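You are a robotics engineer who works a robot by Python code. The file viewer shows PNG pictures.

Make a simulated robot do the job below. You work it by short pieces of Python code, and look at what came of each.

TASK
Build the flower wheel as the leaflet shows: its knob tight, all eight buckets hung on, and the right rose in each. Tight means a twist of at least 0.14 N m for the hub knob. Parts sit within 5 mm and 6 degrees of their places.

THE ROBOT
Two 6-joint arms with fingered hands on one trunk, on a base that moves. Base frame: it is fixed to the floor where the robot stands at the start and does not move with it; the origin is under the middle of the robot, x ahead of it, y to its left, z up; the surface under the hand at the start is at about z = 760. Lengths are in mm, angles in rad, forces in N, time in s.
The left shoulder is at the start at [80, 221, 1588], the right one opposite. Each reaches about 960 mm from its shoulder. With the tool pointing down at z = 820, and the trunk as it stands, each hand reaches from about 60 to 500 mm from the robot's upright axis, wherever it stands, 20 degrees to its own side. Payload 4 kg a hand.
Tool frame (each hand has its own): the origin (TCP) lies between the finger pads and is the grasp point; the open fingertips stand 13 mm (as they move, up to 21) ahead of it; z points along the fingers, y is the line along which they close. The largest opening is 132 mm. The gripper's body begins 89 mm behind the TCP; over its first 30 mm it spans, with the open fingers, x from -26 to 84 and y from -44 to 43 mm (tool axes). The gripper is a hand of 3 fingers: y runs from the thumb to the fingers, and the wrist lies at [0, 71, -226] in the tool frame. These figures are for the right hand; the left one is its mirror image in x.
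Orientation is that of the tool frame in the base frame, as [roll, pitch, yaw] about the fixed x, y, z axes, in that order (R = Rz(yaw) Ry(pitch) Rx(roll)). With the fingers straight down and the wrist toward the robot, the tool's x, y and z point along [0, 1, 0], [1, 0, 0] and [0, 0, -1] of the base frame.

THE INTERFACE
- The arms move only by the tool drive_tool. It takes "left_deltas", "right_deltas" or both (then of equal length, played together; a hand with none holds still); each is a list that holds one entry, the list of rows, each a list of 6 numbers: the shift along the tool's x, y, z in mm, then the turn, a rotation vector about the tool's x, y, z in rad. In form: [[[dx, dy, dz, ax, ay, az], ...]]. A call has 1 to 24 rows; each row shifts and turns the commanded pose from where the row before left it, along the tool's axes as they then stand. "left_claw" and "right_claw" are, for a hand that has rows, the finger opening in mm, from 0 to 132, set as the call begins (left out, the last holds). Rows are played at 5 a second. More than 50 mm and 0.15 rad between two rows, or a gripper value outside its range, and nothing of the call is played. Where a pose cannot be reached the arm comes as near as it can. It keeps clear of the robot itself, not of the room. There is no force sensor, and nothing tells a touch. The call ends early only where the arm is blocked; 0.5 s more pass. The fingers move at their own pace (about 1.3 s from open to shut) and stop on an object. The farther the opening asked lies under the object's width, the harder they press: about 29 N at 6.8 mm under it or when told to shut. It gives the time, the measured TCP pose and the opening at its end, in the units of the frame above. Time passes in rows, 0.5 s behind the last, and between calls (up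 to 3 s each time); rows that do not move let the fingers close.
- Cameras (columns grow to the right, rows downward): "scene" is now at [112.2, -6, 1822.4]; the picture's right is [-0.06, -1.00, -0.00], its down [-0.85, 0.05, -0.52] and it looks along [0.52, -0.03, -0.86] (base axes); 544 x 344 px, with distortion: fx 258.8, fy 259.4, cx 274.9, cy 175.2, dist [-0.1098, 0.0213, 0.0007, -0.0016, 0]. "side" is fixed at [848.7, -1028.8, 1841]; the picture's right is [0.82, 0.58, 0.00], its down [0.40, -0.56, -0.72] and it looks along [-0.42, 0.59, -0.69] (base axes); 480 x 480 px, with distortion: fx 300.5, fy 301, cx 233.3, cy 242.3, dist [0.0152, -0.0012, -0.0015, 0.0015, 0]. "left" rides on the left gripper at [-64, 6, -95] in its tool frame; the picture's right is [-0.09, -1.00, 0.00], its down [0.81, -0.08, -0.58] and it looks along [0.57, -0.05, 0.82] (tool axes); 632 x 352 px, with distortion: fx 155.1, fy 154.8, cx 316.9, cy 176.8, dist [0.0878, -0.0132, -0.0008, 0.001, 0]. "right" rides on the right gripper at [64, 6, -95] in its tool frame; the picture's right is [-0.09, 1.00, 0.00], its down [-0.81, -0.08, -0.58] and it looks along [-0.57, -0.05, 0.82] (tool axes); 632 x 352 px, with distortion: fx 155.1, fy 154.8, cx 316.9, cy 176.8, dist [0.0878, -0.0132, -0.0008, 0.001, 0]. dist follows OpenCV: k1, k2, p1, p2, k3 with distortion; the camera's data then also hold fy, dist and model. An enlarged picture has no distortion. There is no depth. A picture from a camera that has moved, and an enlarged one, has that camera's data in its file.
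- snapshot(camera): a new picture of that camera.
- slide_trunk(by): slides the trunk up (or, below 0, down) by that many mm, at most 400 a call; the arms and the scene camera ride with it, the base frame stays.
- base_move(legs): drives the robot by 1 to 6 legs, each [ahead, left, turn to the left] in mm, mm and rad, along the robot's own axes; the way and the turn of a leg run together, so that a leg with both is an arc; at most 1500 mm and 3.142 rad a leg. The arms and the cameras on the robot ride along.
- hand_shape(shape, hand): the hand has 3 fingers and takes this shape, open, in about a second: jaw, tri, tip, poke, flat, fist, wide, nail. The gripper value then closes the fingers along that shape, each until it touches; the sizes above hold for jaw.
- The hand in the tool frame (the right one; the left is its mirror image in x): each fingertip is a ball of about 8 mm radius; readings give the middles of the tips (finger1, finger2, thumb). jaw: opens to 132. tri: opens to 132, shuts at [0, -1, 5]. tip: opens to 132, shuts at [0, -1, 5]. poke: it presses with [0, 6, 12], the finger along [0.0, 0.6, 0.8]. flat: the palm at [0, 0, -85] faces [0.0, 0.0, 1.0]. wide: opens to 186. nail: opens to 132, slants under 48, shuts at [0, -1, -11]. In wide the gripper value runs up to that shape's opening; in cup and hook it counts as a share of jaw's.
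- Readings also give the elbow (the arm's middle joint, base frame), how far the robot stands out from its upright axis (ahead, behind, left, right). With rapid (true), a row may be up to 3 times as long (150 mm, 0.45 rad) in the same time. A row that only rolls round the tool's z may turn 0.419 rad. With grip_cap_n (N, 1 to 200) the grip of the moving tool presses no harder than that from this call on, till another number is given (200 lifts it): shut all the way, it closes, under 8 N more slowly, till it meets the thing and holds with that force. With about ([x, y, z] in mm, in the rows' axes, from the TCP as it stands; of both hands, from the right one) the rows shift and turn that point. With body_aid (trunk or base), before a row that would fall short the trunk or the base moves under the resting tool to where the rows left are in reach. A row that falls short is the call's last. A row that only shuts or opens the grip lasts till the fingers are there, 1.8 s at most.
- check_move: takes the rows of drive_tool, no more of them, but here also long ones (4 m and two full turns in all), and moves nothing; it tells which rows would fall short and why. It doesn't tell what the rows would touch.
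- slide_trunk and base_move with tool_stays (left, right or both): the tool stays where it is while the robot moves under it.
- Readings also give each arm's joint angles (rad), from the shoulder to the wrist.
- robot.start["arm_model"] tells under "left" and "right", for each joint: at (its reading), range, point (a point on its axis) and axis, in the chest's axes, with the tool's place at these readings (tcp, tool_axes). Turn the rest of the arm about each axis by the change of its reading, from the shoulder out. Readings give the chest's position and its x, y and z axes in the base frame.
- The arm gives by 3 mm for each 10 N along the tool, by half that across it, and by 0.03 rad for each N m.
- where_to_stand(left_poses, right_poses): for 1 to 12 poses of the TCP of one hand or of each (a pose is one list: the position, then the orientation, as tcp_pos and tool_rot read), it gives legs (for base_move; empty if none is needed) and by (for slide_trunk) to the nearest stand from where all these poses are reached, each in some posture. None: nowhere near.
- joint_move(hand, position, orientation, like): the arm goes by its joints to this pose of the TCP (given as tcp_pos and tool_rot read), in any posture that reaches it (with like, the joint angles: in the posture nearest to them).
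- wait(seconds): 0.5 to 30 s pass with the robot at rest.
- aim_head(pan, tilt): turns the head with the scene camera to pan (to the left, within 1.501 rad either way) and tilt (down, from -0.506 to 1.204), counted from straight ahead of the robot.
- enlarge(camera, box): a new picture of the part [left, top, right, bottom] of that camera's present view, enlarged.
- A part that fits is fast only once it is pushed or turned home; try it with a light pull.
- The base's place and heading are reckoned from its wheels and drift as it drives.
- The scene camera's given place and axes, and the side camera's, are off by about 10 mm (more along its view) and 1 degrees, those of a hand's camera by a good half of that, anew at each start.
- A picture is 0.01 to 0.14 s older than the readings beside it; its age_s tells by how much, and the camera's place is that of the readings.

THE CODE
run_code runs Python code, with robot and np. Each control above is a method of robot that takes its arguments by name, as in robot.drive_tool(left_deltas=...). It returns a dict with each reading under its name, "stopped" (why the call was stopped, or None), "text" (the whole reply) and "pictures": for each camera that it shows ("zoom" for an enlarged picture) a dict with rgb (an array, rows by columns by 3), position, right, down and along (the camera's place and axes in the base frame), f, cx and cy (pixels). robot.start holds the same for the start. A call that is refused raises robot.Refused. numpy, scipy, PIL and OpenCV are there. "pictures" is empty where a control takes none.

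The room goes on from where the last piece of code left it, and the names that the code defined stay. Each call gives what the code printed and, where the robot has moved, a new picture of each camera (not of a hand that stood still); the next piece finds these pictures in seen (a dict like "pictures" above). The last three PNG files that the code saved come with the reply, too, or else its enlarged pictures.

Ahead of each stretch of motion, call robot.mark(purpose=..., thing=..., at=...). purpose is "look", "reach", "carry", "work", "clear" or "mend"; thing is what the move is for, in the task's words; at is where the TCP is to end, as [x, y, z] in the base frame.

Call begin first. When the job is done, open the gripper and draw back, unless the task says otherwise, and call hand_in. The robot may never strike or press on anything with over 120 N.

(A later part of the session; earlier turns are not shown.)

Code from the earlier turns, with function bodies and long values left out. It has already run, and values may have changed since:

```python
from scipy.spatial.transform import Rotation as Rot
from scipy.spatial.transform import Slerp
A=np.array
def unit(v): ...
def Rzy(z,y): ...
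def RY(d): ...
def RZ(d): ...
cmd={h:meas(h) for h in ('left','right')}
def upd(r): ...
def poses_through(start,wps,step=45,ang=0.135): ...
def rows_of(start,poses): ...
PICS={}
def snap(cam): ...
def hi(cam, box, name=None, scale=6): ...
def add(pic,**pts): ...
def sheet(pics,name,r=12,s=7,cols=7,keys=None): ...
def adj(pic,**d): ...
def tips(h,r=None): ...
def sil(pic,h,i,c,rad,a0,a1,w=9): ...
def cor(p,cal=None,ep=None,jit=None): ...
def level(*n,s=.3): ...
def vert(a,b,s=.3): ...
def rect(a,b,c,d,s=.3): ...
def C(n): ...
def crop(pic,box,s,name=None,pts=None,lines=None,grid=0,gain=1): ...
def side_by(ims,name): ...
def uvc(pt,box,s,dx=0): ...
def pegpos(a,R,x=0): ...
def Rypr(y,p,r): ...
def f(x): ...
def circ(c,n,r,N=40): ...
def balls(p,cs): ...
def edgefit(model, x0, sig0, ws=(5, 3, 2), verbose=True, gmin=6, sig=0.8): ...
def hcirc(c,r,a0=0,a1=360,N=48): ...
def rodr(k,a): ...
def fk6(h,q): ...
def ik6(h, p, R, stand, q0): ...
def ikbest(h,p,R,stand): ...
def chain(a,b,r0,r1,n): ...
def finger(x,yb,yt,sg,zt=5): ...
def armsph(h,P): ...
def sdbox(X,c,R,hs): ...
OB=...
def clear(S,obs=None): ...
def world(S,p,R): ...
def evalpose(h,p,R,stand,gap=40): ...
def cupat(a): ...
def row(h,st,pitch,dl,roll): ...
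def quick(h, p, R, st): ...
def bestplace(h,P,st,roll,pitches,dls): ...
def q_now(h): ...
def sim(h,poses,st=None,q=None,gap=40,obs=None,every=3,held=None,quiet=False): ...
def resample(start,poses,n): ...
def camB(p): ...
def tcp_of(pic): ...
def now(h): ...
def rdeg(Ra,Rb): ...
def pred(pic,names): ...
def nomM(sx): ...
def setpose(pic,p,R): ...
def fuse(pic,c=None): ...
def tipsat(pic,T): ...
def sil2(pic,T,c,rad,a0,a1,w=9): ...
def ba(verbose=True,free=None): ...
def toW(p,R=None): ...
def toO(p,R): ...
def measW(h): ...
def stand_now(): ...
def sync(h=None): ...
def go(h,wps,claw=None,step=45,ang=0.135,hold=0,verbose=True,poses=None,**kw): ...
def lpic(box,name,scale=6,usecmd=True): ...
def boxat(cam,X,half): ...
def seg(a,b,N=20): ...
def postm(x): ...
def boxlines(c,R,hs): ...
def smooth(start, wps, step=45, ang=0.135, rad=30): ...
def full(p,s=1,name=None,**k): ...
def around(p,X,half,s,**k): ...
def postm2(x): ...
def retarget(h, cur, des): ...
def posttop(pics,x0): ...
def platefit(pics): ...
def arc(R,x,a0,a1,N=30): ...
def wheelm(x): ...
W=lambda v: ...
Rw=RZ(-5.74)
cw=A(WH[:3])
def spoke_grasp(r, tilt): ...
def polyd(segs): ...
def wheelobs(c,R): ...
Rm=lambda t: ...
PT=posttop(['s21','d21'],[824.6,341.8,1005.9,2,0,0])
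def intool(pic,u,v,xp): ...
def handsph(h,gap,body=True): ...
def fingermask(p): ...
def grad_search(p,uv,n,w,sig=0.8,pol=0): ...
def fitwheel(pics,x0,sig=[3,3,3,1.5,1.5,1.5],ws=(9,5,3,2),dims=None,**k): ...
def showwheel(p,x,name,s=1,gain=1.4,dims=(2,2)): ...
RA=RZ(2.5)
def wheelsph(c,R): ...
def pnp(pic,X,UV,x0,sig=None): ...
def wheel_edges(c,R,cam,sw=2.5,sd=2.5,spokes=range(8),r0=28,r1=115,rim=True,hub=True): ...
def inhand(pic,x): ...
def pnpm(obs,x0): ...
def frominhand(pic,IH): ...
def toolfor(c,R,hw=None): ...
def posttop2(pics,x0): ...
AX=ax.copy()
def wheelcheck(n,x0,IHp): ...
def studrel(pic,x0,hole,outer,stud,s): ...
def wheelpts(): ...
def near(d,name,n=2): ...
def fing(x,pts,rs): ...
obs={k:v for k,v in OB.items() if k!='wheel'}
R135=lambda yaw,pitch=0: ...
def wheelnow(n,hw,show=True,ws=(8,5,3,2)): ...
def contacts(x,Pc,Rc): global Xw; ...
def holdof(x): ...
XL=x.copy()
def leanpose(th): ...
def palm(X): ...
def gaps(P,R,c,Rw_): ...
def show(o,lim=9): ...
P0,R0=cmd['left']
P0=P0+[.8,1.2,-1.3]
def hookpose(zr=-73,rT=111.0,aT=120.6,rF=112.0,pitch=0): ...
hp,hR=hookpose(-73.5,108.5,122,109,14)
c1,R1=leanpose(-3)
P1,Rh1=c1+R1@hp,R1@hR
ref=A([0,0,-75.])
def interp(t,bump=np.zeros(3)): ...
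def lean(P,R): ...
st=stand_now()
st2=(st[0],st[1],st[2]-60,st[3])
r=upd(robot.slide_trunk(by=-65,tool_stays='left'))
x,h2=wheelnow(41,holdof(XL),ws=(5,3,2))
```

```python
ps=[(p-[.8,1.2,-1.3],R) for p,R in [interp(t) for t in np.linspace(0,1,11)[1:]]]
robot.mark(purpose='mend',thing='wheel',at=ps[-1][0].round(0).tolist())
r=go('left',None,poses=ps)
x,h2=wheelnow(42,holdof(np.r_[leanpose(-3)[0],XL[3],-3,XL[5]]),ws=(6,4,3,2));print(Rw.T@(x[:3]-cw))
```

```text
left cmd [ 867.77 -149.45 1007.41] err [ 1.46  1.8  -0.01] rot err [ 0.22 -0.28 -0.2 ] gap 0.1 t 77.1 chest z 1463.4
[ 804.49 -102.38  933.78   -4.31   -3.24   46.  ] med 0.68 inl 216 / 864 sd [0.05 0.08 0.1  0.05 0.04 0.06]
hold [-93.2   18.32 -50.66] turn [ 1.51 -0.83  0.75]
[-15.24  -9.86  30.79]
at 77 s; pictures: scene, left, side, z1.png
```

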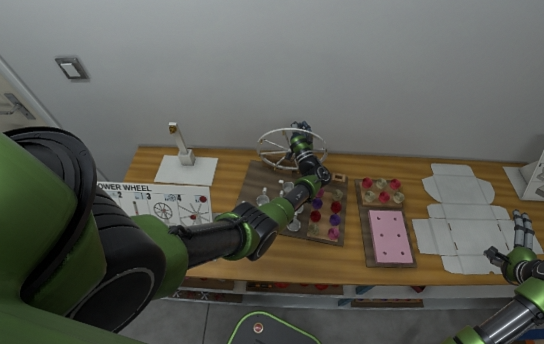

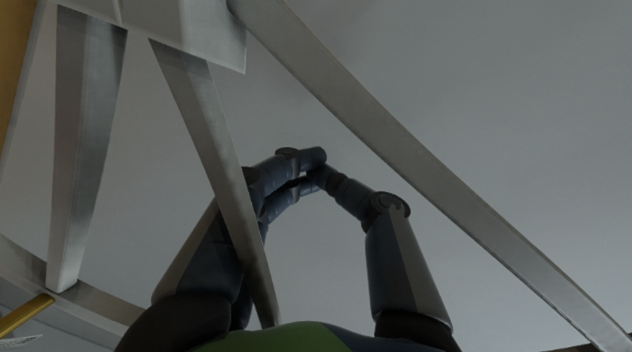

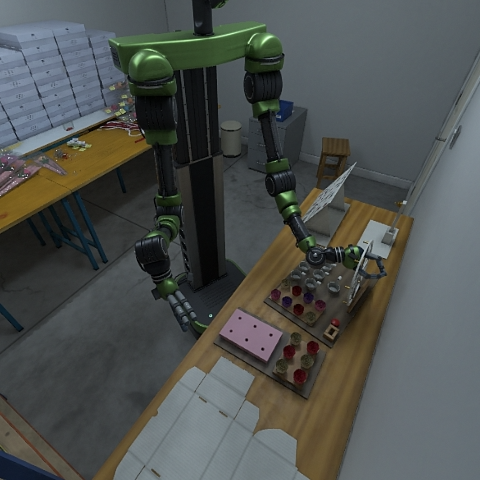

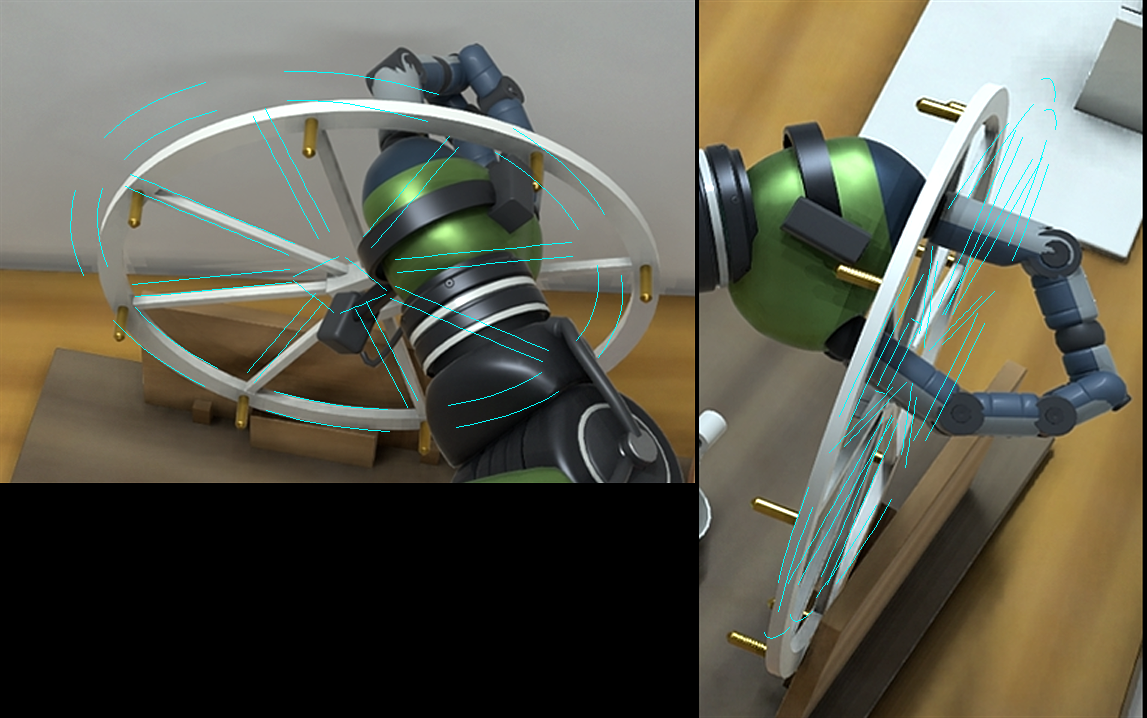

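```python
ob=[('s42',pegpos(a,130,-19.5),uvc(uv,(0,0),1.3)) for a,uv in[(157.5,(309,152)),(112.5,(537,186)),(67.5,(645,297)),(-157.5,(134,223)),(-112.5,(119,336)),(-67.5,(241,425)),(-22.5,(425,451))]]
ob+=[('d42',pegpos(a,130,-19.5),uvc(uv,(0,0),1.5,699)) for a,uv in[(157.5,(921,103)),(112.5,(842,268)),(67.5,(758,503)),(22.5,(733,637))]]
x=pnpm(ob,[800,-115,930,0,-5,53])
x,h2=wheelnow(43,holdof(x),ws=(3,2,2));print(Rw.T@(x[:3]-cw));XL2=x.copy()
P0,R0=cmd['left'];P0=P0+[1,1.3,-.6];show(gaps(P0,R0,x[:3],Rypr(*x[3:6])),14)
R_=Rypr(*x[3:6])
for xx in(-3,3):
    P_=(arc(136,xx,0,360,361)@R_.T+x[:3]-cw)@Rw;low=P_[P_[:,2]<-43];print('bottom',xx,P_[P_[:,2].argmin()],'nearest wall',low[low[:,0].argmax()])
```

```text
pnp [ 797.21 -118.92  934.48    1.24   -5.96   52.2 ] res 1.2
[ 797.68 -118.82  934.37    1.16   -6.05   52.3 ] med 0.49 inl 422 / 864 sd [0.04 0.05 0.06 0.03 0.02 0.04]
hold [-82.94  30.99 -57.82] turn [0.02 0.1  0.11]
[-20.37 -26.91  31.38]
{'f1-spoke': (-2.8, 'spoke112.5/72', -77), 'f2-spoke': (0.4, 'spoke112.5/98', -82), 'th-rim': (3.8, 'rim138.0/124/-3', -93), 'palm-rim': (7.6, 'rim130.5/124/-3', -93), 'palm-spoke': (4.8, 'spoke112.5/96', -83), 'palm-peg': (8.6, 'peg112.5/-18 (axis)', -105), 'cam-hub': (13.6, 'hub', -73)}
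bottom -3 [  -9.2   -24.82 -104.18] nearest wall [  -1.66 -127.55  -58.2 ]
bottom 3 [  -3.27  -24.11 -103.54] nearest wall [   4.26 -126.83  -57.57]
at 77 s; pictures: z1.png
```

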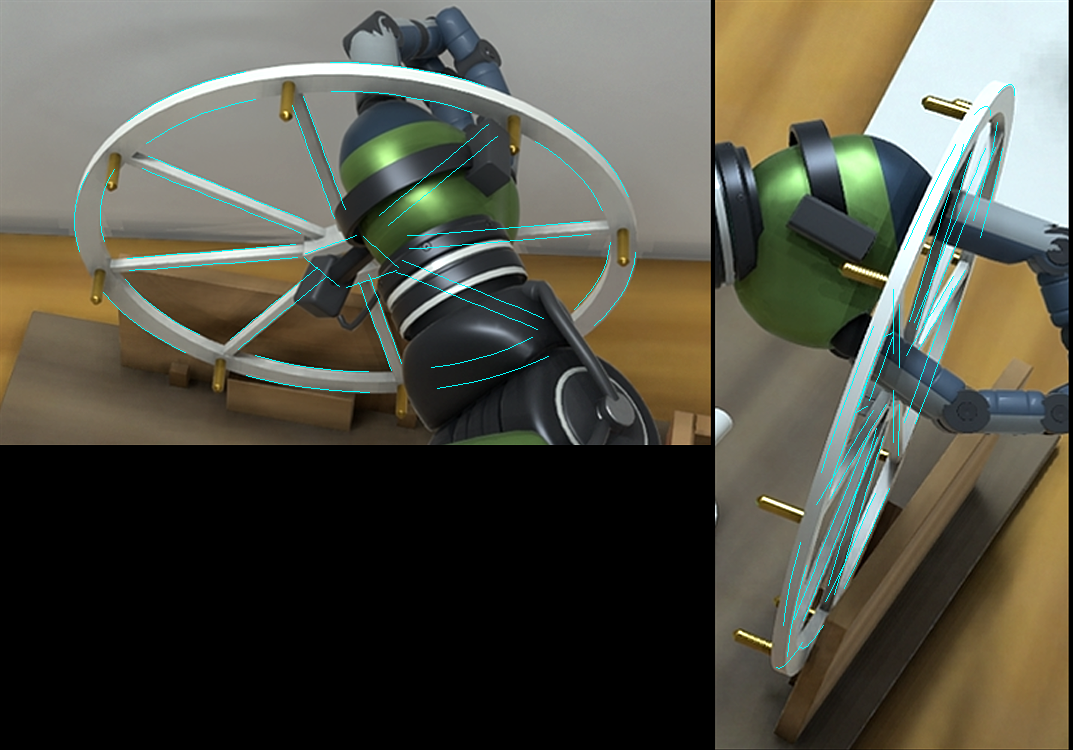

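```python
def rollabout(P,R,ang,pt_tool,newpt,axis=None,R2=None):
    ax_=R[:,2] if axis is None else unit(axis);Rn=Rot.from_rotvec(ax_*np.radians(ang)).as_matrix()@R if R2 is None else R2
    return A(newpt,float)-Rn@A(pt_tool,float),Rn
P0,R0=cmd['left'];thb=A([0,-30,-90.]);f2b=A([12,28,-83.]);T0=P0+R0@thb;print(R0[:,2],R0[:,1],T0,P0+R0@f2b)
w1=rollabout(P0,R0,0,thb,T0+[12,2,4]);w2=rollabout(P0,R0,-6,thb,T0+[10,10,22]);w3=rollabout(P0,R0,-28,thb,T0+[-12,45,48])
ps=poses_through(cmd['left'],[(*w1,6),(*w2,6),(*w3,12)],ang=.07)
sim('left',ps,gap=0,obs=obs,quiet=True)
robot.mark(purpose='mend',thing='wheel',at=ps[-1][0].round(0).tolist())
r=go('left',None,poses=ps,hold=2)
def wheelpics(n,c):
    X=arc(165,0,0,360,20)+c
    s=hi('scene',boxat('scene',X,6),'s%d'%n);d=hi('side',boxat('side',np.vstack([X-[40,0,0],X+[40,0,0]]),3),'d%d'%n)
    side_by([full(s,1.3,gain=1.3),full(d,1.5,gain=1.4)],'z1.png');print('dx',int(s['rgb'].shape[1]*1.3)+4)
wheelpics(44,A([795,-90,975]))
```

```text
[ 0.99  0.02 -0.16] [-0.09 -0.76 -0.65] [ 781.56 -128.63 1041.1 ] [ 784.99 -180.25 1011.41]
n 13 worst 0.0 ext 705 dq 0.08 {'leaflet': (182, 12), 'leafstand': (267, 12), 'table': (177, 0), 'wall': (58, 2), 'post': (393, 12), 'buckets': (123, 0)}
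left cmd [ 857.97 -110.99 1068.19] err [ 1.16  0.88 -2.19] rot err [ 0.24 -0.02 -0.13] gap 0.1 t 80.2 chest z 1463.4
dx 795
at 80 s; pictures: scene, left, side, z1.png
```

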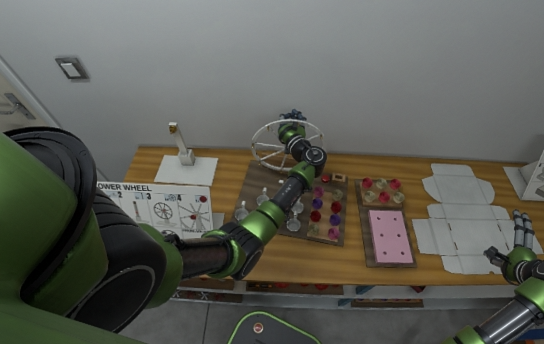

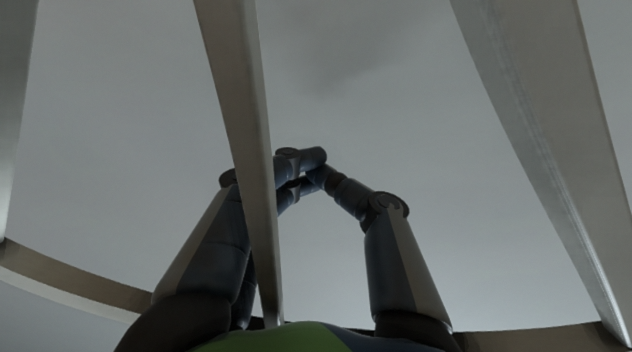

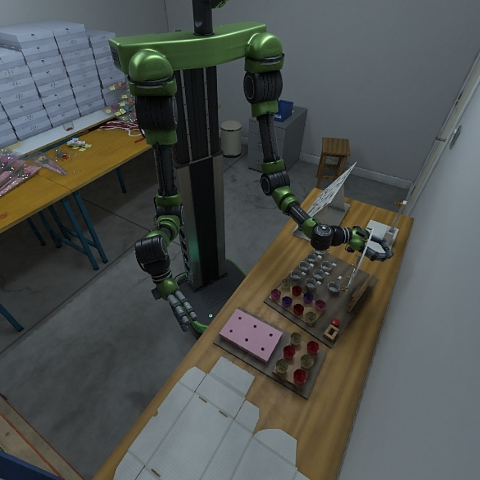

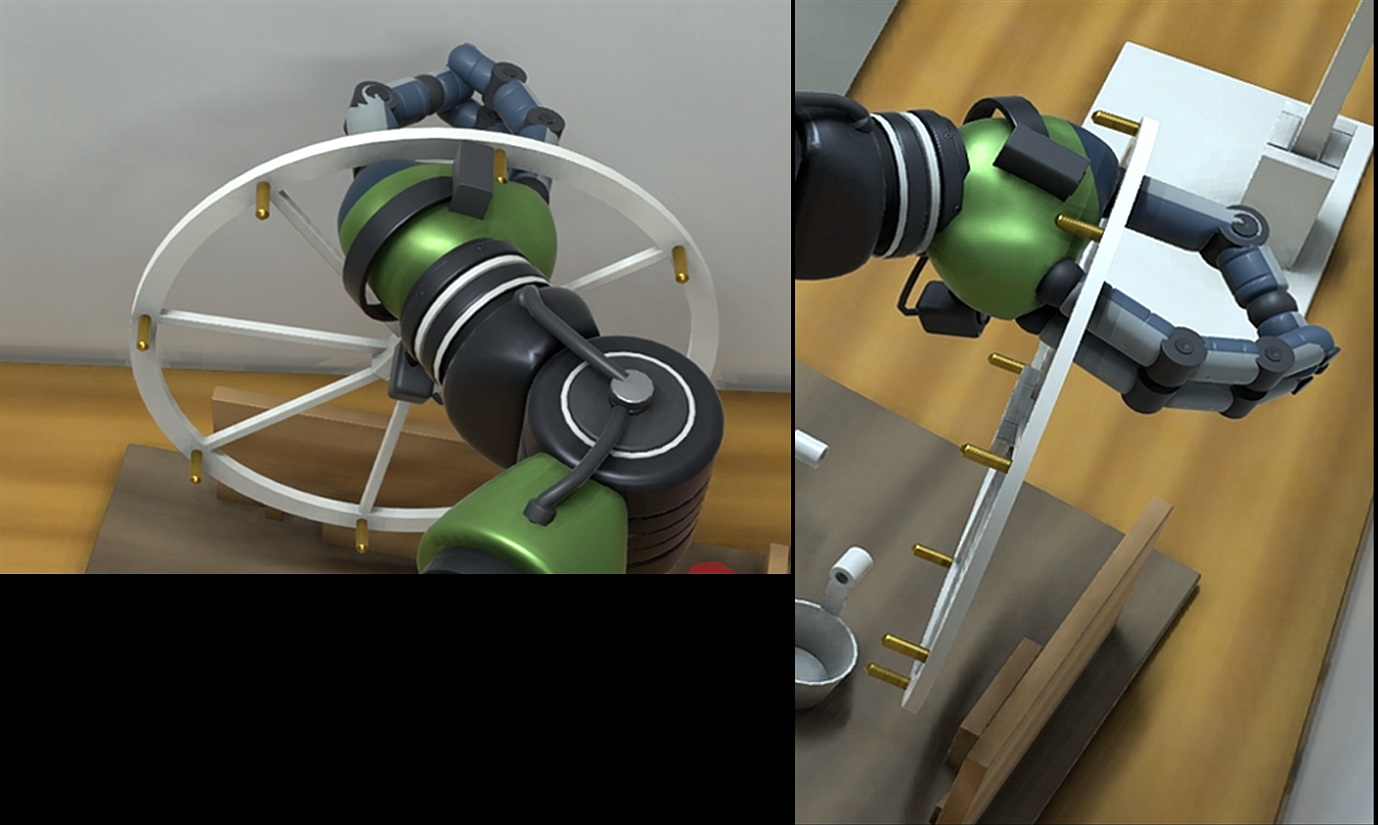

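```python
def pegfit(n,sc,sd,dx,x0):
    ob=[('s%d'%n,pegpos(a,130,-19.5),uvc(uv,(0,0),1.3)) for a,uv in sc]+[('d%d'%n,pegpos(a,130,-19.5),uvc(uv,(0,0),1.5,dx)) for a,uv in sd]
    x=pnpm(ob,x0);x=fitwheel(['s%d'%n,'d%d'%n],x,dims=(2.5,2.5),ws=(2,2))
    P0,R0=cmd['left'];show(gaps(P0+[1,1.3,-1],R0,x[:3],Rypr(*x[3:6])),14);print('hold',holdof(x)[0]);return x
x=pegfit(44,[(157.5,(262,214)),(112.5,(501,177)),(67.5,(681,278)),(-157.5,(143,345)),(-112.5,(195,479)),(-67.5,(362,548))],[(157.5,(1097,117)),(112.5,(1061,220)),(67.5,(966,451)),(22.5,(887,640)),(-22.5,(872,669)),(-67.5,(917,549)),(-112.5,(993,358))],795,[780,-80,975,0,0,35])
P0,R0=cmd['left'];print(R0.round(2));F0=P0+R0@f2b;print(F0)
# the lock: outer finger in the corner, thumb on the spoke
for yang in(50,55,60,65,70):
    Rt=Rzy(RZ(-2)@RY(9)@[1,0,0],[0,-np.cos(np.radians(yang)),np.sin(np.radians(yang))]);Pt=pegpos(104.5,112)-Rt@f2b
    print(yang,Pt,end=' ');show(gaps(Pt,Rt,np.zeros(3),np.eye(3)),10)
```

```text
pnp [ 777.33 -105.76  975.63    5.74    0.94   33.57] res 3.3
[ 777.08 -105.42  976.16    5.68    0.85   33.54] med 0.39 inl 425 / 864 sd [0.03 0.04 0.06 0.03 0.02 0.04]
{'f1-spoke': (0.6, 'spoke112.5/90', -80), 'f2-rim': (-2.8, 'rim105.0/124/-3', -83), 'f2-spoke': (0.9, 'spoke112.5/114', -83), 'f2-peg': (4.5, 'peg112.5/-12 (axis)', -95), 'th-rim': (-2.7, 'rim135.0/124/-3', -89), 'palm-rim': (4.5, 'rim124.5/124/-3', -87), 'palm-spoke': (3.8, 'spoke112.5/106', -82), 'palm-peg': (-0.9, 'peg112.5/-18 (axis)', -101), 'cam-spoke': (11.1, 'spoke112.5/40', -74), 'cam-hub': (9.0, 'hub', -79)}
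hold [-102.25   17.21  -65.99]
[[ 0.16 -0.01  0.99]
 [-0.22 -0.98  0.02]
 [ 0.96 -0.22 -0.16]]
[ 777.54 -142.69 1086.71]
50 [77.68 34.24 66.68] {'f2-rim': (-0.0, 'rim105.0/124/-3', -88), 'f2-spoke': (1.7, 'spoke112.5/112', -85), 'f2-peg': (9.0, 'peg112.5/-8 (axis)', -93), 'palm-spoke': (3.3, 'spoke112.5/92', -82), 'palm-peg': (6.9, 'peg112.5/-18 (axis)', -103)}
55 [77.49 31.68 66.02] {'f2-rim': (-0.0, 'rim105.0/124/-3', -88), 'f2-spoke': (1.7, 'spoke112.5/112', -85), 'f2-peg': (9.1, 'peg112.5/-8 (axis)', -93), 'th-spoke': (9.7, 'spoke157.5/68', -69), 'palm-spoke': (3.4, 'spoke112.5/92', -82), 'palm-peg': (7.9, 'peg112.5/-18 (axis)', -103), 'cam-spoke': (9.9, 'spoke67.5/54', -74)}
60 [77.33 29.06 65.59] {'f2-rim': (-0.0, 'rim105.0/124/-3', -88), 'f2-spoke': (1.7, 'spoke112.5/112', -85), 'f2-peg': (9.2, 'peg112.5/-10 (axis)', -95), 'th-spoke': (9.7, 'spoke157.5/62', -69), 'palm-spoke': (3.6, 'spoke112.5/90', -82), 'palm-peg': (8.8, 'peg112.5/-18 (axis)', -103), 'cam-spoke': (9.4, 'spoke67.5/60', -75)}
65 [77.21 26.41 65.38] {'f2-rim': (-0.0, 'rim105.0/124/-3', -88), 'f2-spoke': (1.7, 'spoke112.5/112', -85), 'f2-peg': (9.3, 'peg112.5/-10 (axis)', -95), 'th-spoke': (6.3, 'spoke112.5/62', -77), 'palm-spoke': (3.8, 'spoke112.5/90', -82), 'palm-peg': (9.6, 'peg112.5/-18 (axis)', -103), 'cam-spoke': (9.0, 'spoke67.5/68', -76)}
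70 [77.12 23.74 65.4 ] {'f2-rim': (-0.0, 'rim105.0/124/-3', -88), 'f2-spoke': (1.7, 'spoke112.5/112', -85), 'f2-peg': (9.4, 'peg112.5/-10 (axis)', -95), 'th-spoke': (1.9, 'spoke112.5/58', -77), 'palm-spoke': (4.2, 'spoke112.5/88', -81), 'cam-spoke': (8.7, 'spoke67.5/74', -77)}
at 80 s; pictures: none, as the robot has not moved
```

```python
def Rlock(yang,head=0,pitch=9): return Rzy(RZ(head)@RY(pitch)@[1,0,0],[0,-np.cos(np.radians(yang)),np.sin(np.radians(yang))])
w=[(A(F)-R@f2b,R) for F,R in[([770,-60,1105],Rlock(15,0)),([760,60,1110],Rlock(45,-1)),([757,180,1110],Rlock(72,-1))]]
ps=smooth(cmd['left'],w,step=22,ang=.085,rad=20)
q=sim('left',ps,gap=0,obs=obs,every=2)
R_=Rlock(72,0);F=AX+RA@pegpos(104.5,112)
q=sim('left',poses_through(ps[-1],[(F-[45,0,0]-R_@f2b,R_),(F-R_@f2b,R_)]),q=q,gap=0,obs=obs,every=2)
print(robot.check_move(left_deltas=[rows_of(cmd['left'],ps)])['text'])
```

```text
0 [ 856.  -98. 1069.] q [-0.16  0.33  1.28 -1.52 -1.21 -0.26] e 0.0 ext 622 lf 177
2 [ 853.  -73. 1071.] q [-0.11  0.28  1.37 -1.39 -1.19 -0.24] e 0.0 ext 603 lf 167
4 [ 850.  -47. 1073.] q [-0.06  0.25  1.47 -1.24 -1.17 -0.23] e 0.0 ext 584 lf 155
6 [ 847.  -17. 1073.] q [ 0.01  0.21  1.55 -1.09 -1.15 -0.22] e 0.0 ext 566 lf 140
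8 [ 843.   16. 1071.] q [ 0.09  0.17  1.62 -0.92 -1.12 -0.23] e 0.0 ext 550 lf 124
10 [ 840.   50. 1070.] q [ 0.18  0.15  1.68 -0.74 -1.1  -0.25] e 0.0 ext 536 lf 110
12 [ 837.   84. 1069.] q [ 0.28  0.13  1.72 -0.55 -1.08 -0.29] e 0.0 ext 527 lf 90
14 [ 836.  121. 1068.] q [ 0.39  0.14  1.73 -0.35 -1.09 -0.33] e 0.0 ext 523 lf 78
16 [ 835.  158. 1067.] q [ 0.5   0.15  1.73 -0.15 -1.11 -0.37] e 0.0 ext 524 lf 76
17 [ 834.  176. 1067.] q [ 0.55  0.16  1.72 -0.06 -1.12 -0.39] e 0.0 ext 526 lf 78
n 18 worst 0.0 ext 622 dq 0.1 {'leaflet': (75, 15), 'leafstand': (166, 17), 'table': (227, 0), 'wall': (77, 0), 'post': (131, 17), 'buckets': (169, 0)}
0 [ 835.  214. 1065.] q [ 0.63  0.19  1.68  0.   -1.11 -0.47] e 0.0 ext 536 lf 77
2 [ 837.  291. 1061.] q [ 0.78  0.26  1.57  0.12 -1.08 -0.63] e 0.0 ext 562 lf 72
4 [ 840.  367. 1056.] q [ 0.92  0.37  1.4   0.22 -1.04 -0.78] e 0.0 ext 597 lf 68
5 [ 885.  367. 1056.] q [ 0.87  0.48  1.22  0.19 -0.97 -0.74] e 0.0 ext 631 lf 64
n 6 worst 0.0 ext 631 dq 0.18 {'leaflet': (64, 5), 'leafstand': (153, 2), 'table': (238, 4), 'wall': (20, 5), 'post': (14, 3), 'buckets': (269, 0)}
every row is in reach
left fingertips at the last pose, as now bent (base frame): [[834.0, 169.0, 1062.0], [836.0, 192.0, 1070.0], [834.0, 181.0, 1065.0]]
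at 80 s; pictures: scene, side
```

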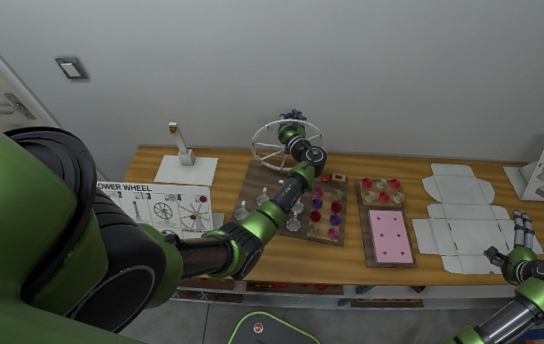

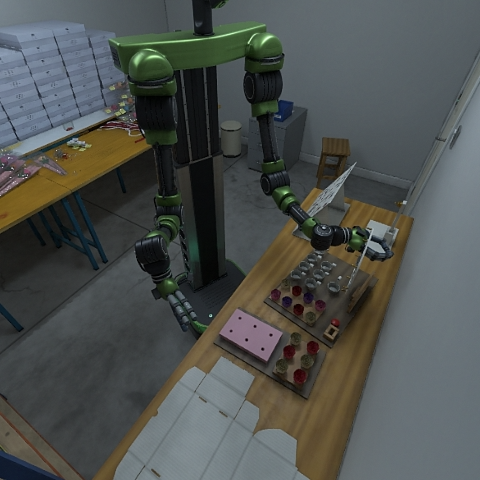

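```python
import inspect,time
robot.mark(purpose='carry',thing='wheel',at=[float(x) for x in ps[-1][0]])
r=go('left',None,poses=ps,hold=2)
print(r['text'])
wheelpics(40,A([757,180+28,1110-108.]))
```

```text
left cmd [ 834.17  175.99 1067.04] err [ 2.13  1.12 -0.34] rot err [ 0.01 -0.27 -0.32] gap 0.1 t 84.3 chest z 1462.4
clock: 84.3
left_tcp_pos: [834.1, 181.4, 1066.7]
left_tool_rot: [1.731, -0.314, 1.503]
left_finger_gap: 0.1
left_shape: jaw
left_fingertips: [[-12.2, 1.2, 3.6], [11.9, 0.9, 2.9], [0.5, -3.3, 1.6]]
left_joint angles: [0.557, 0.164, 0.0, 1.721, -0.044, -1.117, -0.401]
left_elbow: [291.2, 89.7, 1099.9]
right_tcp_pos: [463.8, -724.6, 1067.0]
right_tool_rot: [2.01, 0.004, 1.232]
right_finger_gap: 131.7
right_shape: jaw
right_fingertips: [[11.3, 74.6, 6.0], [-12.1, 74.3, 5.2], [0.0, -75.4, 4.3]]
right_joint angles: [0.569, 0.129, 0.0, 1.943, 0.229, -1.693, -0.497]
right_elbow: [99.6, -414.4, 1093.2]
left joints allow a turn about the tool's z of: [2.269, -3.491]
trunk travel left (down, up): [-715.0, 125.0]
robot x, y, heading: [45.6, -112.5, -0.34]
stands out: [665.0, 290.0, 562.0, 491.0]
chest position: [47.1, -114.7, 1462.4]
chest axes: [[0.9438, -0.3305, -0.0021], [0.3305, 0.9438, -0.0003], [0.0021, -0.0004, 1.0]]
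head pan, tilt: [0.45, 0.949]
dx 820
at 84 s; pictures: scene, left, side, z1.png
```

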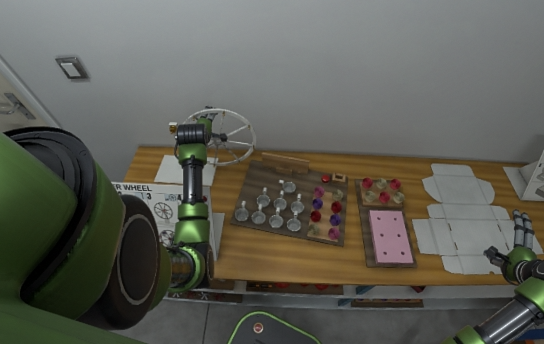

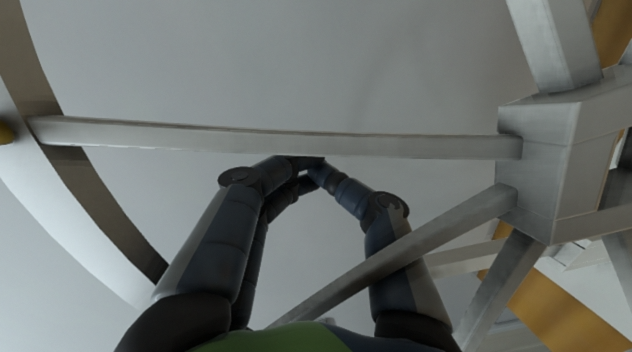

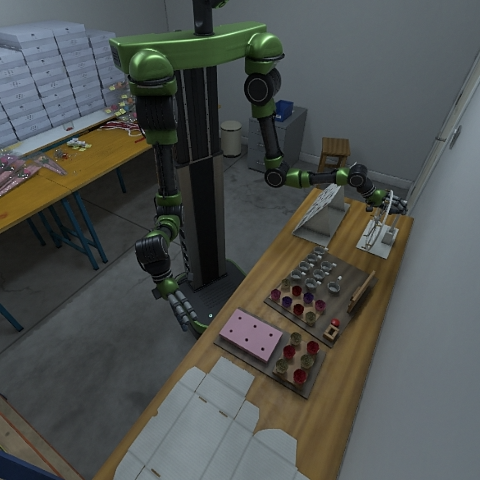

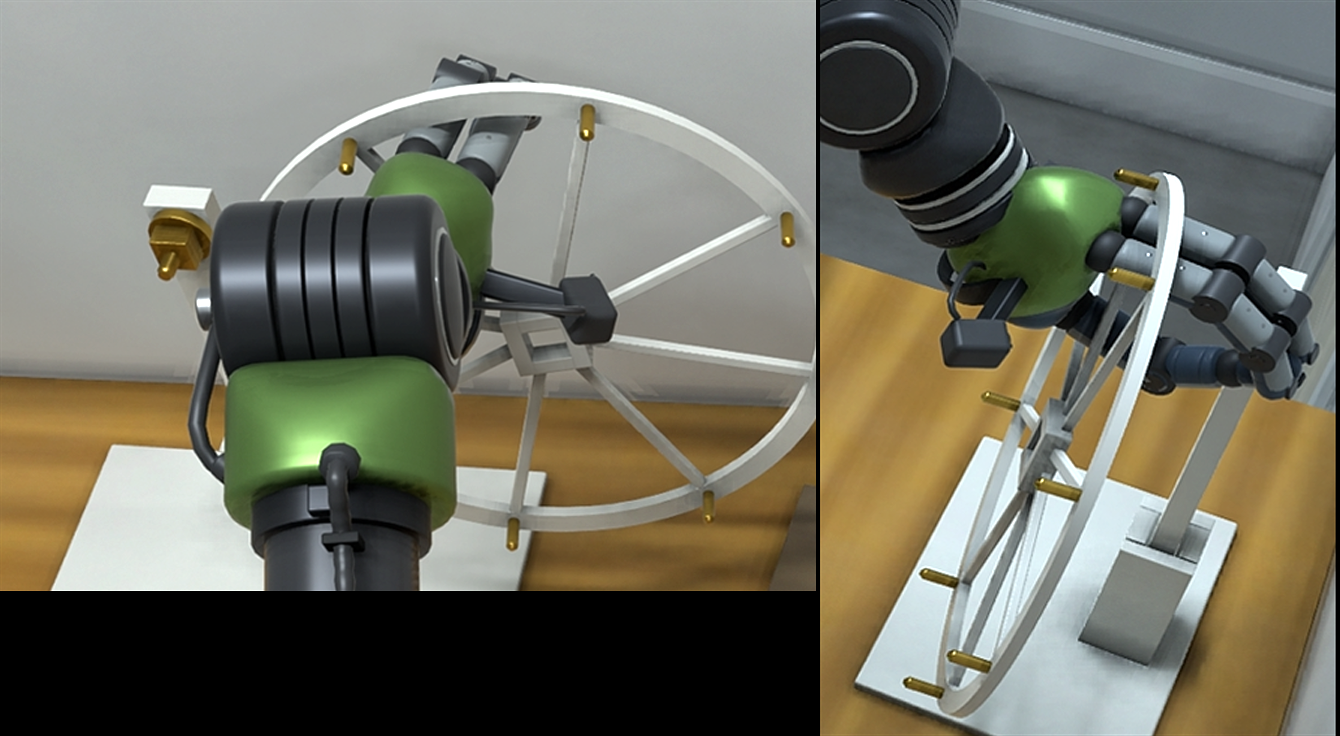

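```python
x40=pegfit(40,[(112.5,(346,171)),(67.5,(587,137)),(22.5,(787,244)),(-67.5,(709,520)),(-112.5,(513,547))],[(112.5,(1117,175)),(67.5,(1109,275)),(22.5,(1036,485)),(-22.5,(948,657)),(-67.5,(904,684)),(-112.5,(921,574)),(-157.5,(983,397))],820,np.r_[757,170,1000,0,0,0.])
side_by([showwheel('s40',x40,None,1.3,1.3,(2.5,2.5)),showwheel('d40',x40,None,1.5,1.4,(2.5,2.5))],'z1.png')
print(x40)
```

```text
pnp [764.21 148.51 998.73  11.65   4.19  -5.78] res 1.7
[765.22 148.75 999.72  11.83   4.05  -5.64] med 0.37 inl 486 / 864 sd [0.03 0.04 0.06 0.02 0.02 0.03]
{'f1-rim': (9.0, 'rim87.0/124/3', -67), 'f2-rim': (-2.1, 'rim99.0/124/3', -73), 'f2-spoke': (9.3, 'spoke112.5/112', -81), 'f2-peg': (11.8, 'peg112.5/-16 (axis)', -97), 'th-spoke': (-0.8, 'spoke112.5/58', -67), 'palm-spoke': (10.0, 'spoke112.5/88', -76), 'palm-peg': (12.2, 'peg112.5/-18 (axis)', -99)}
hold [-52.22 -63.92 -57.9 ]
[765.22 148.75 999.72  11.83   4.05  -5.64]
at 84 s; pictures: z1.png
```

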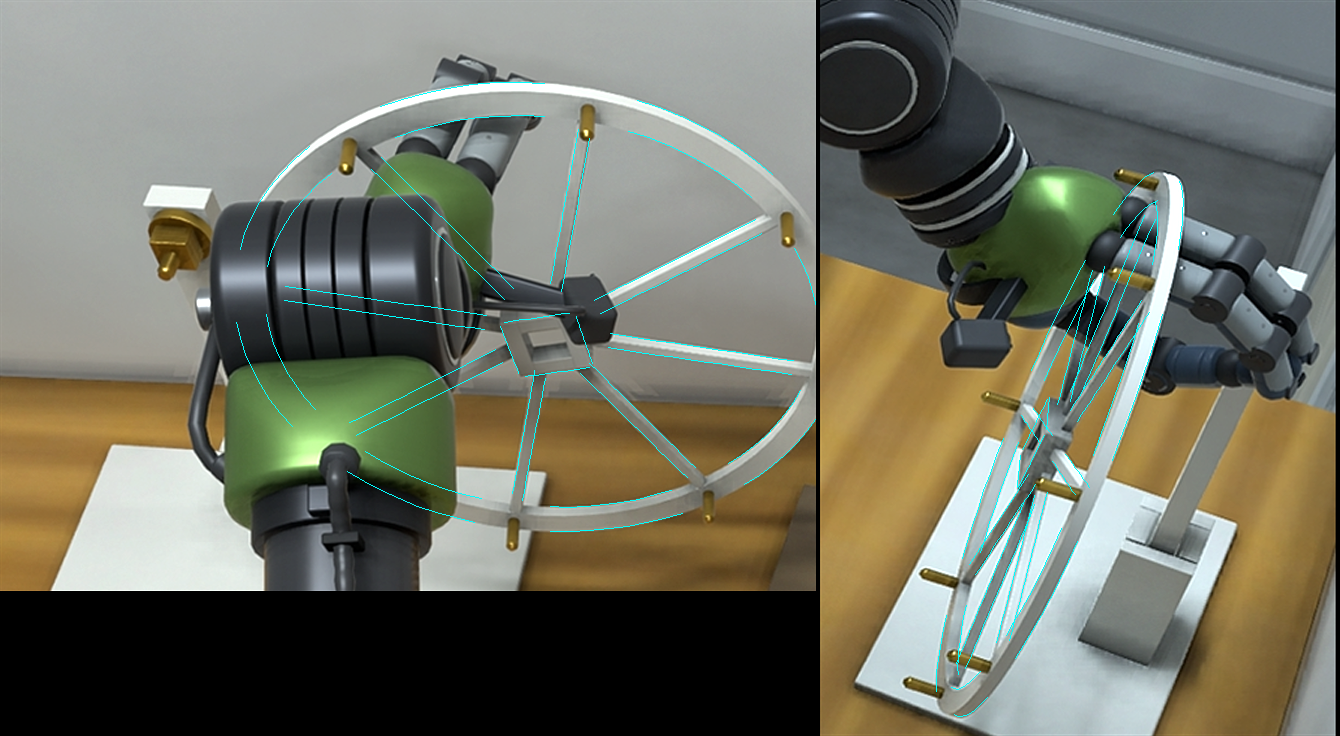

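```python
cur=(x40[:3],Rypr(*x40[3:6]))
def hubpose(d,dy=0,dz=0): return (AX+RA@A([d,dy,dz]),RA)
Pa,Ra=retarget('left',cur,hubpose(-36,0.9,-0.4)); print(Pa,Ra)
Pf,Rf=retarget('left',cur,hubpose(0,0.9,-0.4))
ps=smooth(cmd['left'],[(Pa,Ra)],step=25,ang=0.05)
q=sim('left',ps+[(Pf,Rf)],gap=0,obs=obs,every=3)
print(OB.keys())
print(robot.check_move(left_deltas=[rows_of(cmd['left'],ps+[(Pf,Rf)])])['text'])
```

```text
[ 840.48  349.55 1063.52] [[ 0.2   0.03  0.98]
 [ 0.89 -0.43 -0.17]
 [ 0.41  0.9  -0.11]]
0 [ 835.  201. 1067.] q [ 0.61  0.18  1.69 -0.   -1.1  -0.48] e 0.0 ext 534 lf 76
3 [ 838.  275. 1065.] q [ 0.79  0.26  1.57  0.18 -1.03 -0.77] e 0.0 ext 562 lf 72
6 [ 840.  350. 1064.] q [ 0.94  0.37  1.38  0.35 -0.98 -1.06] e 0.0 ext 602 lf 68
7 [ 876.  351. 1064.] q [ 0.9   0.47  1.23  0.34 -0.92 -1.05] e 0.0 ext 629 lf 62
n 8 worst 0.0 ext 629 dq 0.14 {'leaflet': (62, 7), 'leafstand': (152, 3), 'table': (245, 7), 'wall': (29, 7), 'post': (17, 7), 'buckets': (265, 0)}
dict_keys(['leaflet', 'leafstand', 'table', 'wall', 'post', 'wheel'])
every row is in reach
left fingertips at the last pose, as now bent (base frame): [[875.0, 344.0, 1060.0], [880.0, 366.0, 1069.0], [877.0, 357.0, 1060.0]]
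at 84 s; pictures: scene, side
```

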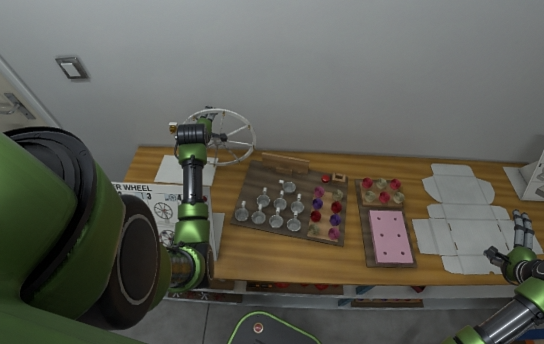

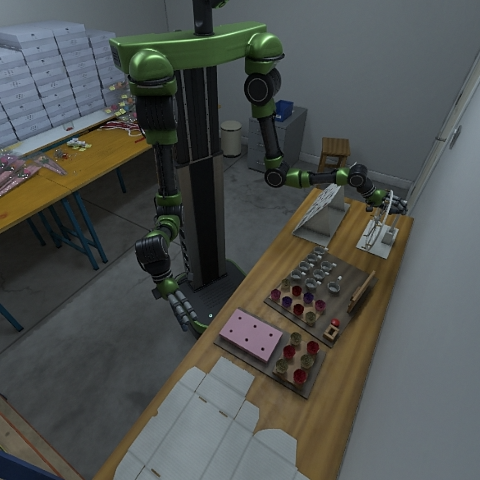

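```python
robot.mark(purpose='carry',thing='wheel',at=[float(x) for x in Pa])
hw40=(cmd['left'][1].T@(x40[:3]-[.8,1.2,-.3]-cmd['left'][0]),cmd['left'][1].T@Rypr(*x40[3:6]))
r=go('left',None,poses=ps,hold=2)
x41,hw41=wheelnow(41,hw40)
print('rel',RA.T@(x41[:3]-AX),x41[3:])
```

```text
left cmd [ 840.48  349.55 1063.52] err [ 0.8  -1.36 -0.92] rot err [ 0.03 -0.11 -0.17] gap 0.1 t 86.9 chest z 1462.4
[772.09 341.09 989.27   1.68  -1.4    0.35] med 0.67 inl 294 / 864 sd [0.04 0.07 0.09 0.03 0.04 0.04]
hold [-52.88 -64.62 -58.12] turn [-1.49 -0.13  0.71]
rel [-36.57   0.8   -1.45] [ 1.68 -1.4   0.35]
at 87 s; pictures: scene, left, side, z1.png
```

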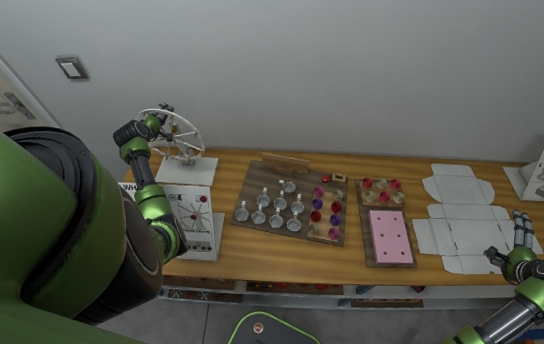

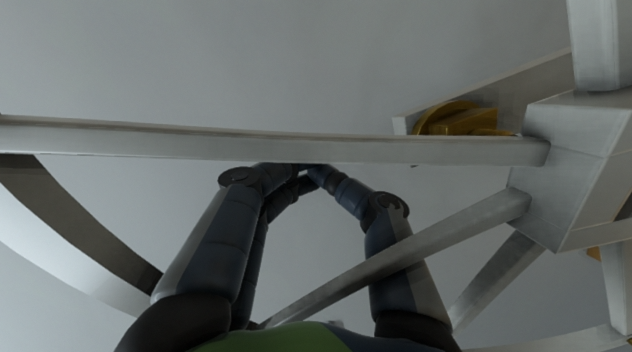

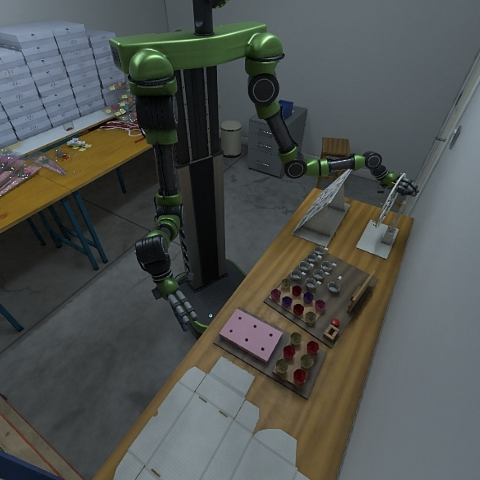

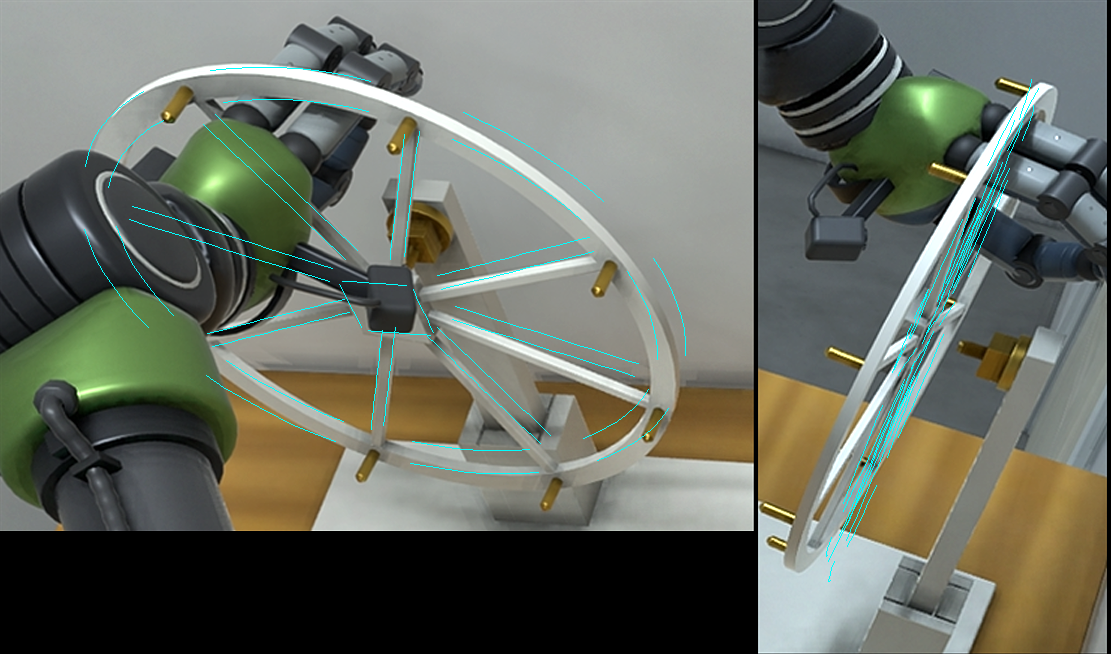

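```python
dx=int(PICS['s41']['rgb'].shape[1]*1.3)+4;print(dx)
x41=pegfit(41,[(112.5,(167,119)),(67.5,(393,150)),(22.5,(597,294)),(-22.5,(648,438)),(-67.5,(546,507)),(-112.5,(361,479))],[(112.5,(998,82)),(67.5,(932,168)),(22.5,(827,352)),(-22.5,(762,507)),(-67.5,(770,542))],dx,x41)
side_by([showwheel('s41',x41,None,1.3,1.3,(2.5,2.5)),showwheel('d41',x41,None,1.5,1.4,(2.5,2.5))],'z1.png')
print('rel',RA.T@(x41[:3]-AX),x41[3:])
```

```text
758
pnp [766.85 339.14 989.34  -3.92   0.5    0.16] res 1.1
[767.46 339.21 990.29  -3.86   0.53   0.24] med 0.44 inl 479 / 864 sd [0.04 0.05 0.06 0.03 0.02 0.03]
{'f1-rim': (9.4, 'rim90.0/124/3', -72), 'f2-rim': (-2.3, 'rim100.5/124/3', -74), 'f2-spoke': (7.1, 'spoke112.5/112', -80), 'f2-peg': (11.1, 'peg112.5/-16 (axis)', -96), 'th-spoke': (1.3, 'spoke112.5/62', -73), 'palm-spoke': (9.2, 'spoke112.5/88', -77), 'palm-peg': (13.1, 'peg112.5/-18 (axis)', -98)}
hold [-55.05 -63.02 -62.45]
rel [-41.27  -0.88  -0.43] [-3.86  0.53  0.24]
at 87 s; pictures: z1.png
```

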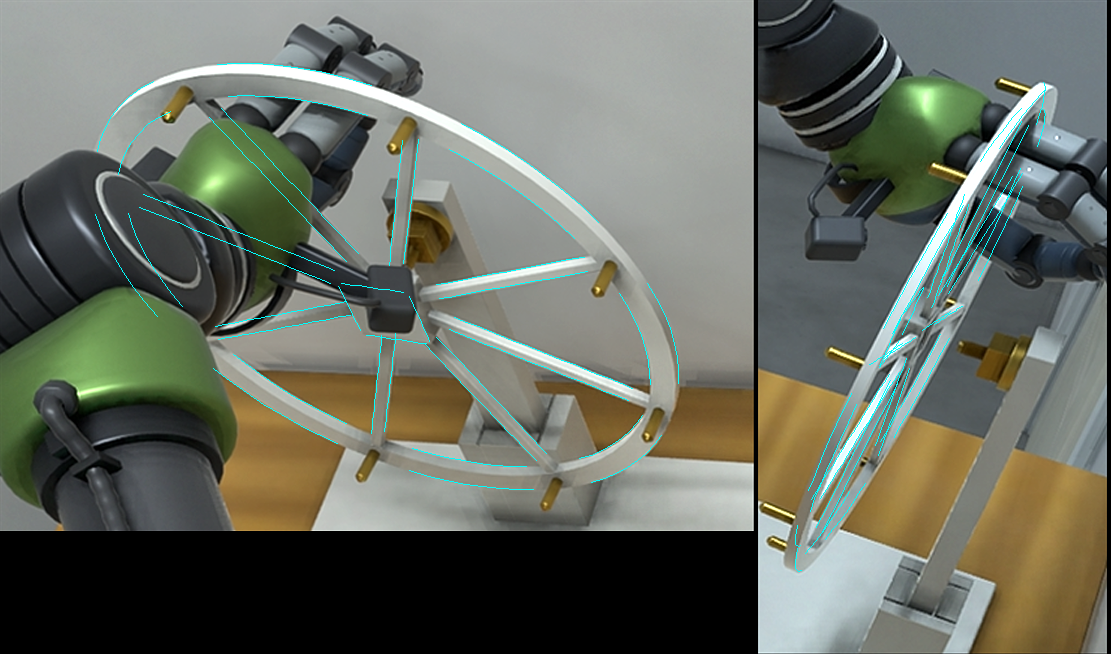

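```python
cur=(x41[:3],Rypr(*x41[3:6]))
Pb,Rb=retarget('left',cur,hubpose(-16,0.9,-0.4)); Pm,Rm=retarget('left',cur,hubpose(-28,0.5,-0.4))
hw41=(cmd['left'][1].T@(x41[:3]-[.8,1.2,-.3]-cmd['left'][0]),cmd['left'][1].T@Rypr(*x41[3:6]))
ps=smooth(cmd['left'],[(Pm,Rm),(Pb,Rb)],step=6,ang=0.03,rad=3)
q=sim('left',ps+[retarget('left',cur,hubpose(3,0.9,-0.4))],gap=0,obs=obs,quiet=True)
robot.mark(purpose='carry',thing='wheel',at=[float(x) for x in Pb])
r=go('left',None,poses=ps,hold=2)
x42,hw42=wheelnow(42,hw41)
print('rel',RA.T@(x42[:3]-AX),x42[3:])
```

```text
n 7 worst 0.0 ext 628 dq 0.08 {'leaflet': (60, 6), 'leafstand': (152, 3), 'table': (245, 6), 'wall': (23, 6), 'post': (20, 4), 'buckets': (300, 3)}
left cmd [ 863.36  360.74 1064.16] err [ 1.98 -1.17 -1.56] rot err [-0.05 -0.32 -0.18] gap 0.1 t 88.6 chest z 1462.4
[794.39 342.58 989.01   3.12  -0.14  -0.07] med 0.47 inl 473 / 864 sd [0.04 0.06 0.06 0.03 0.02 0.04]
hold [-54.92 -64.34 -60.74] turn [ 0.12  0.62 -0.12]
rel [-14.22   1.31  -1.71] [ 3.12 -0.14 -0.07]
at 89 s; pictures: scene, left, side, z1.png
```

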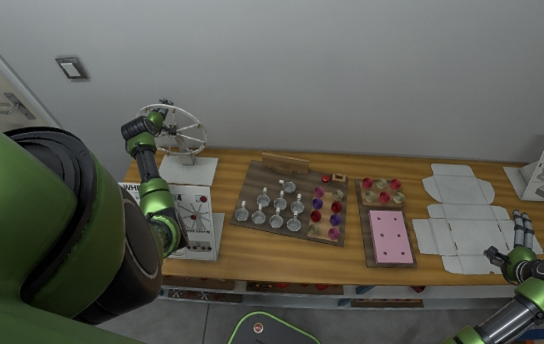

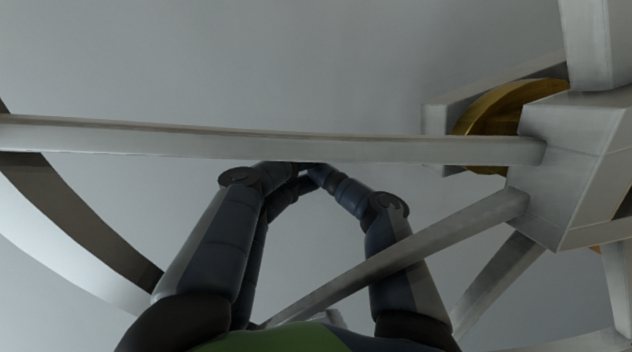

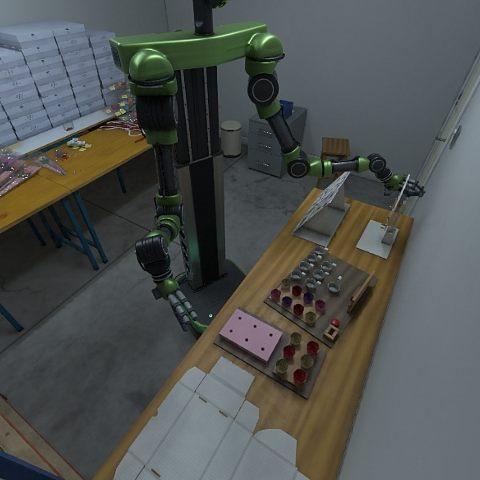

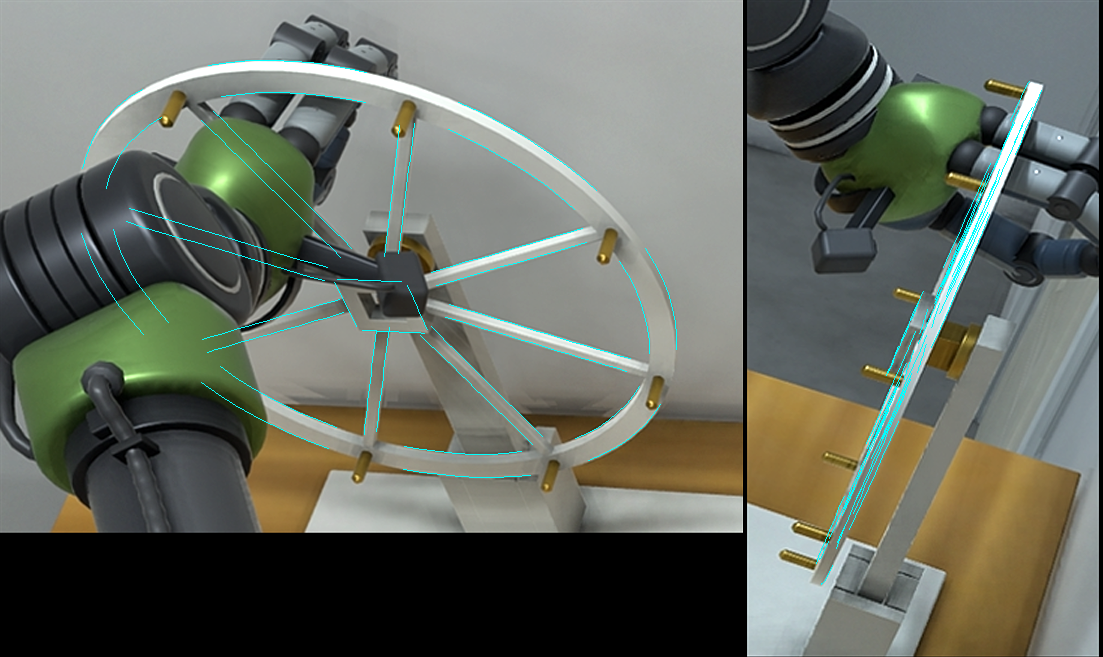

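```python
xp=posttop2(['s42','d42'],PT); print(xp-PT)
def hubview(n,x,AXp=None,names=None,half=(70,70),s=(6,7)):
    AXp=AX if AXp is None else AXp;c,R=x[:3],Rypr(*x[3:6])
    L=boxlines(c+R@[-3,0,0],R,[6,17.4,17.4])+boxlines(c+R@[-3,0,0],R,[6,9.3,9.3])
    L2=boxlines(AXp+RA@[-2.5,0,0],RA,[5.8,9,9])+boxlines(PT[:3]+[0,0,-20],Rypr(*PT[3:6]),[6.9,14.9,20])
    return L,L2
```

```text
[ 825.06  343.2  1005.52    2.23    0.57   -0.74] med 0.33 inl 121 / 144 sd [0.15 0.17 0.17 0.31 0.12 0.12]
[ 0.38  0.54 -0.35 -0.68  0.39 -0.57]
at 89 s; pictures: none, as the robot has not moved
```

```python
L,L2=hubview(42,x42)
side_by([around('s42',x42[:3],55,6,lines=L+L2,gain=1.4),around('d42',x42[:3],45,7,lines=L+L2,gain=1.5)],'z1.png')
side_by([around('s42',x42[:3],55,6,gain=1.4),around('d42',x42[:3],45,7,gain=1.5)],'z2.png')
```

```text
(np.float64(243.0), np.float64(170.0), np.float64(353.0), np.float64(280.0))
(np.float64(72.0), np.float64(181.0), np.float64(162.0), np.float64(271.0))
(np.float64(243.0), np.float64(170.0), np.float64(353.0), np.float64(280.0))
(np.float64(72.0), np.float64(181.0), np.float64(162.0), np.float64(271.0))
at 89 s; pictures: z1.png, z2.png
```

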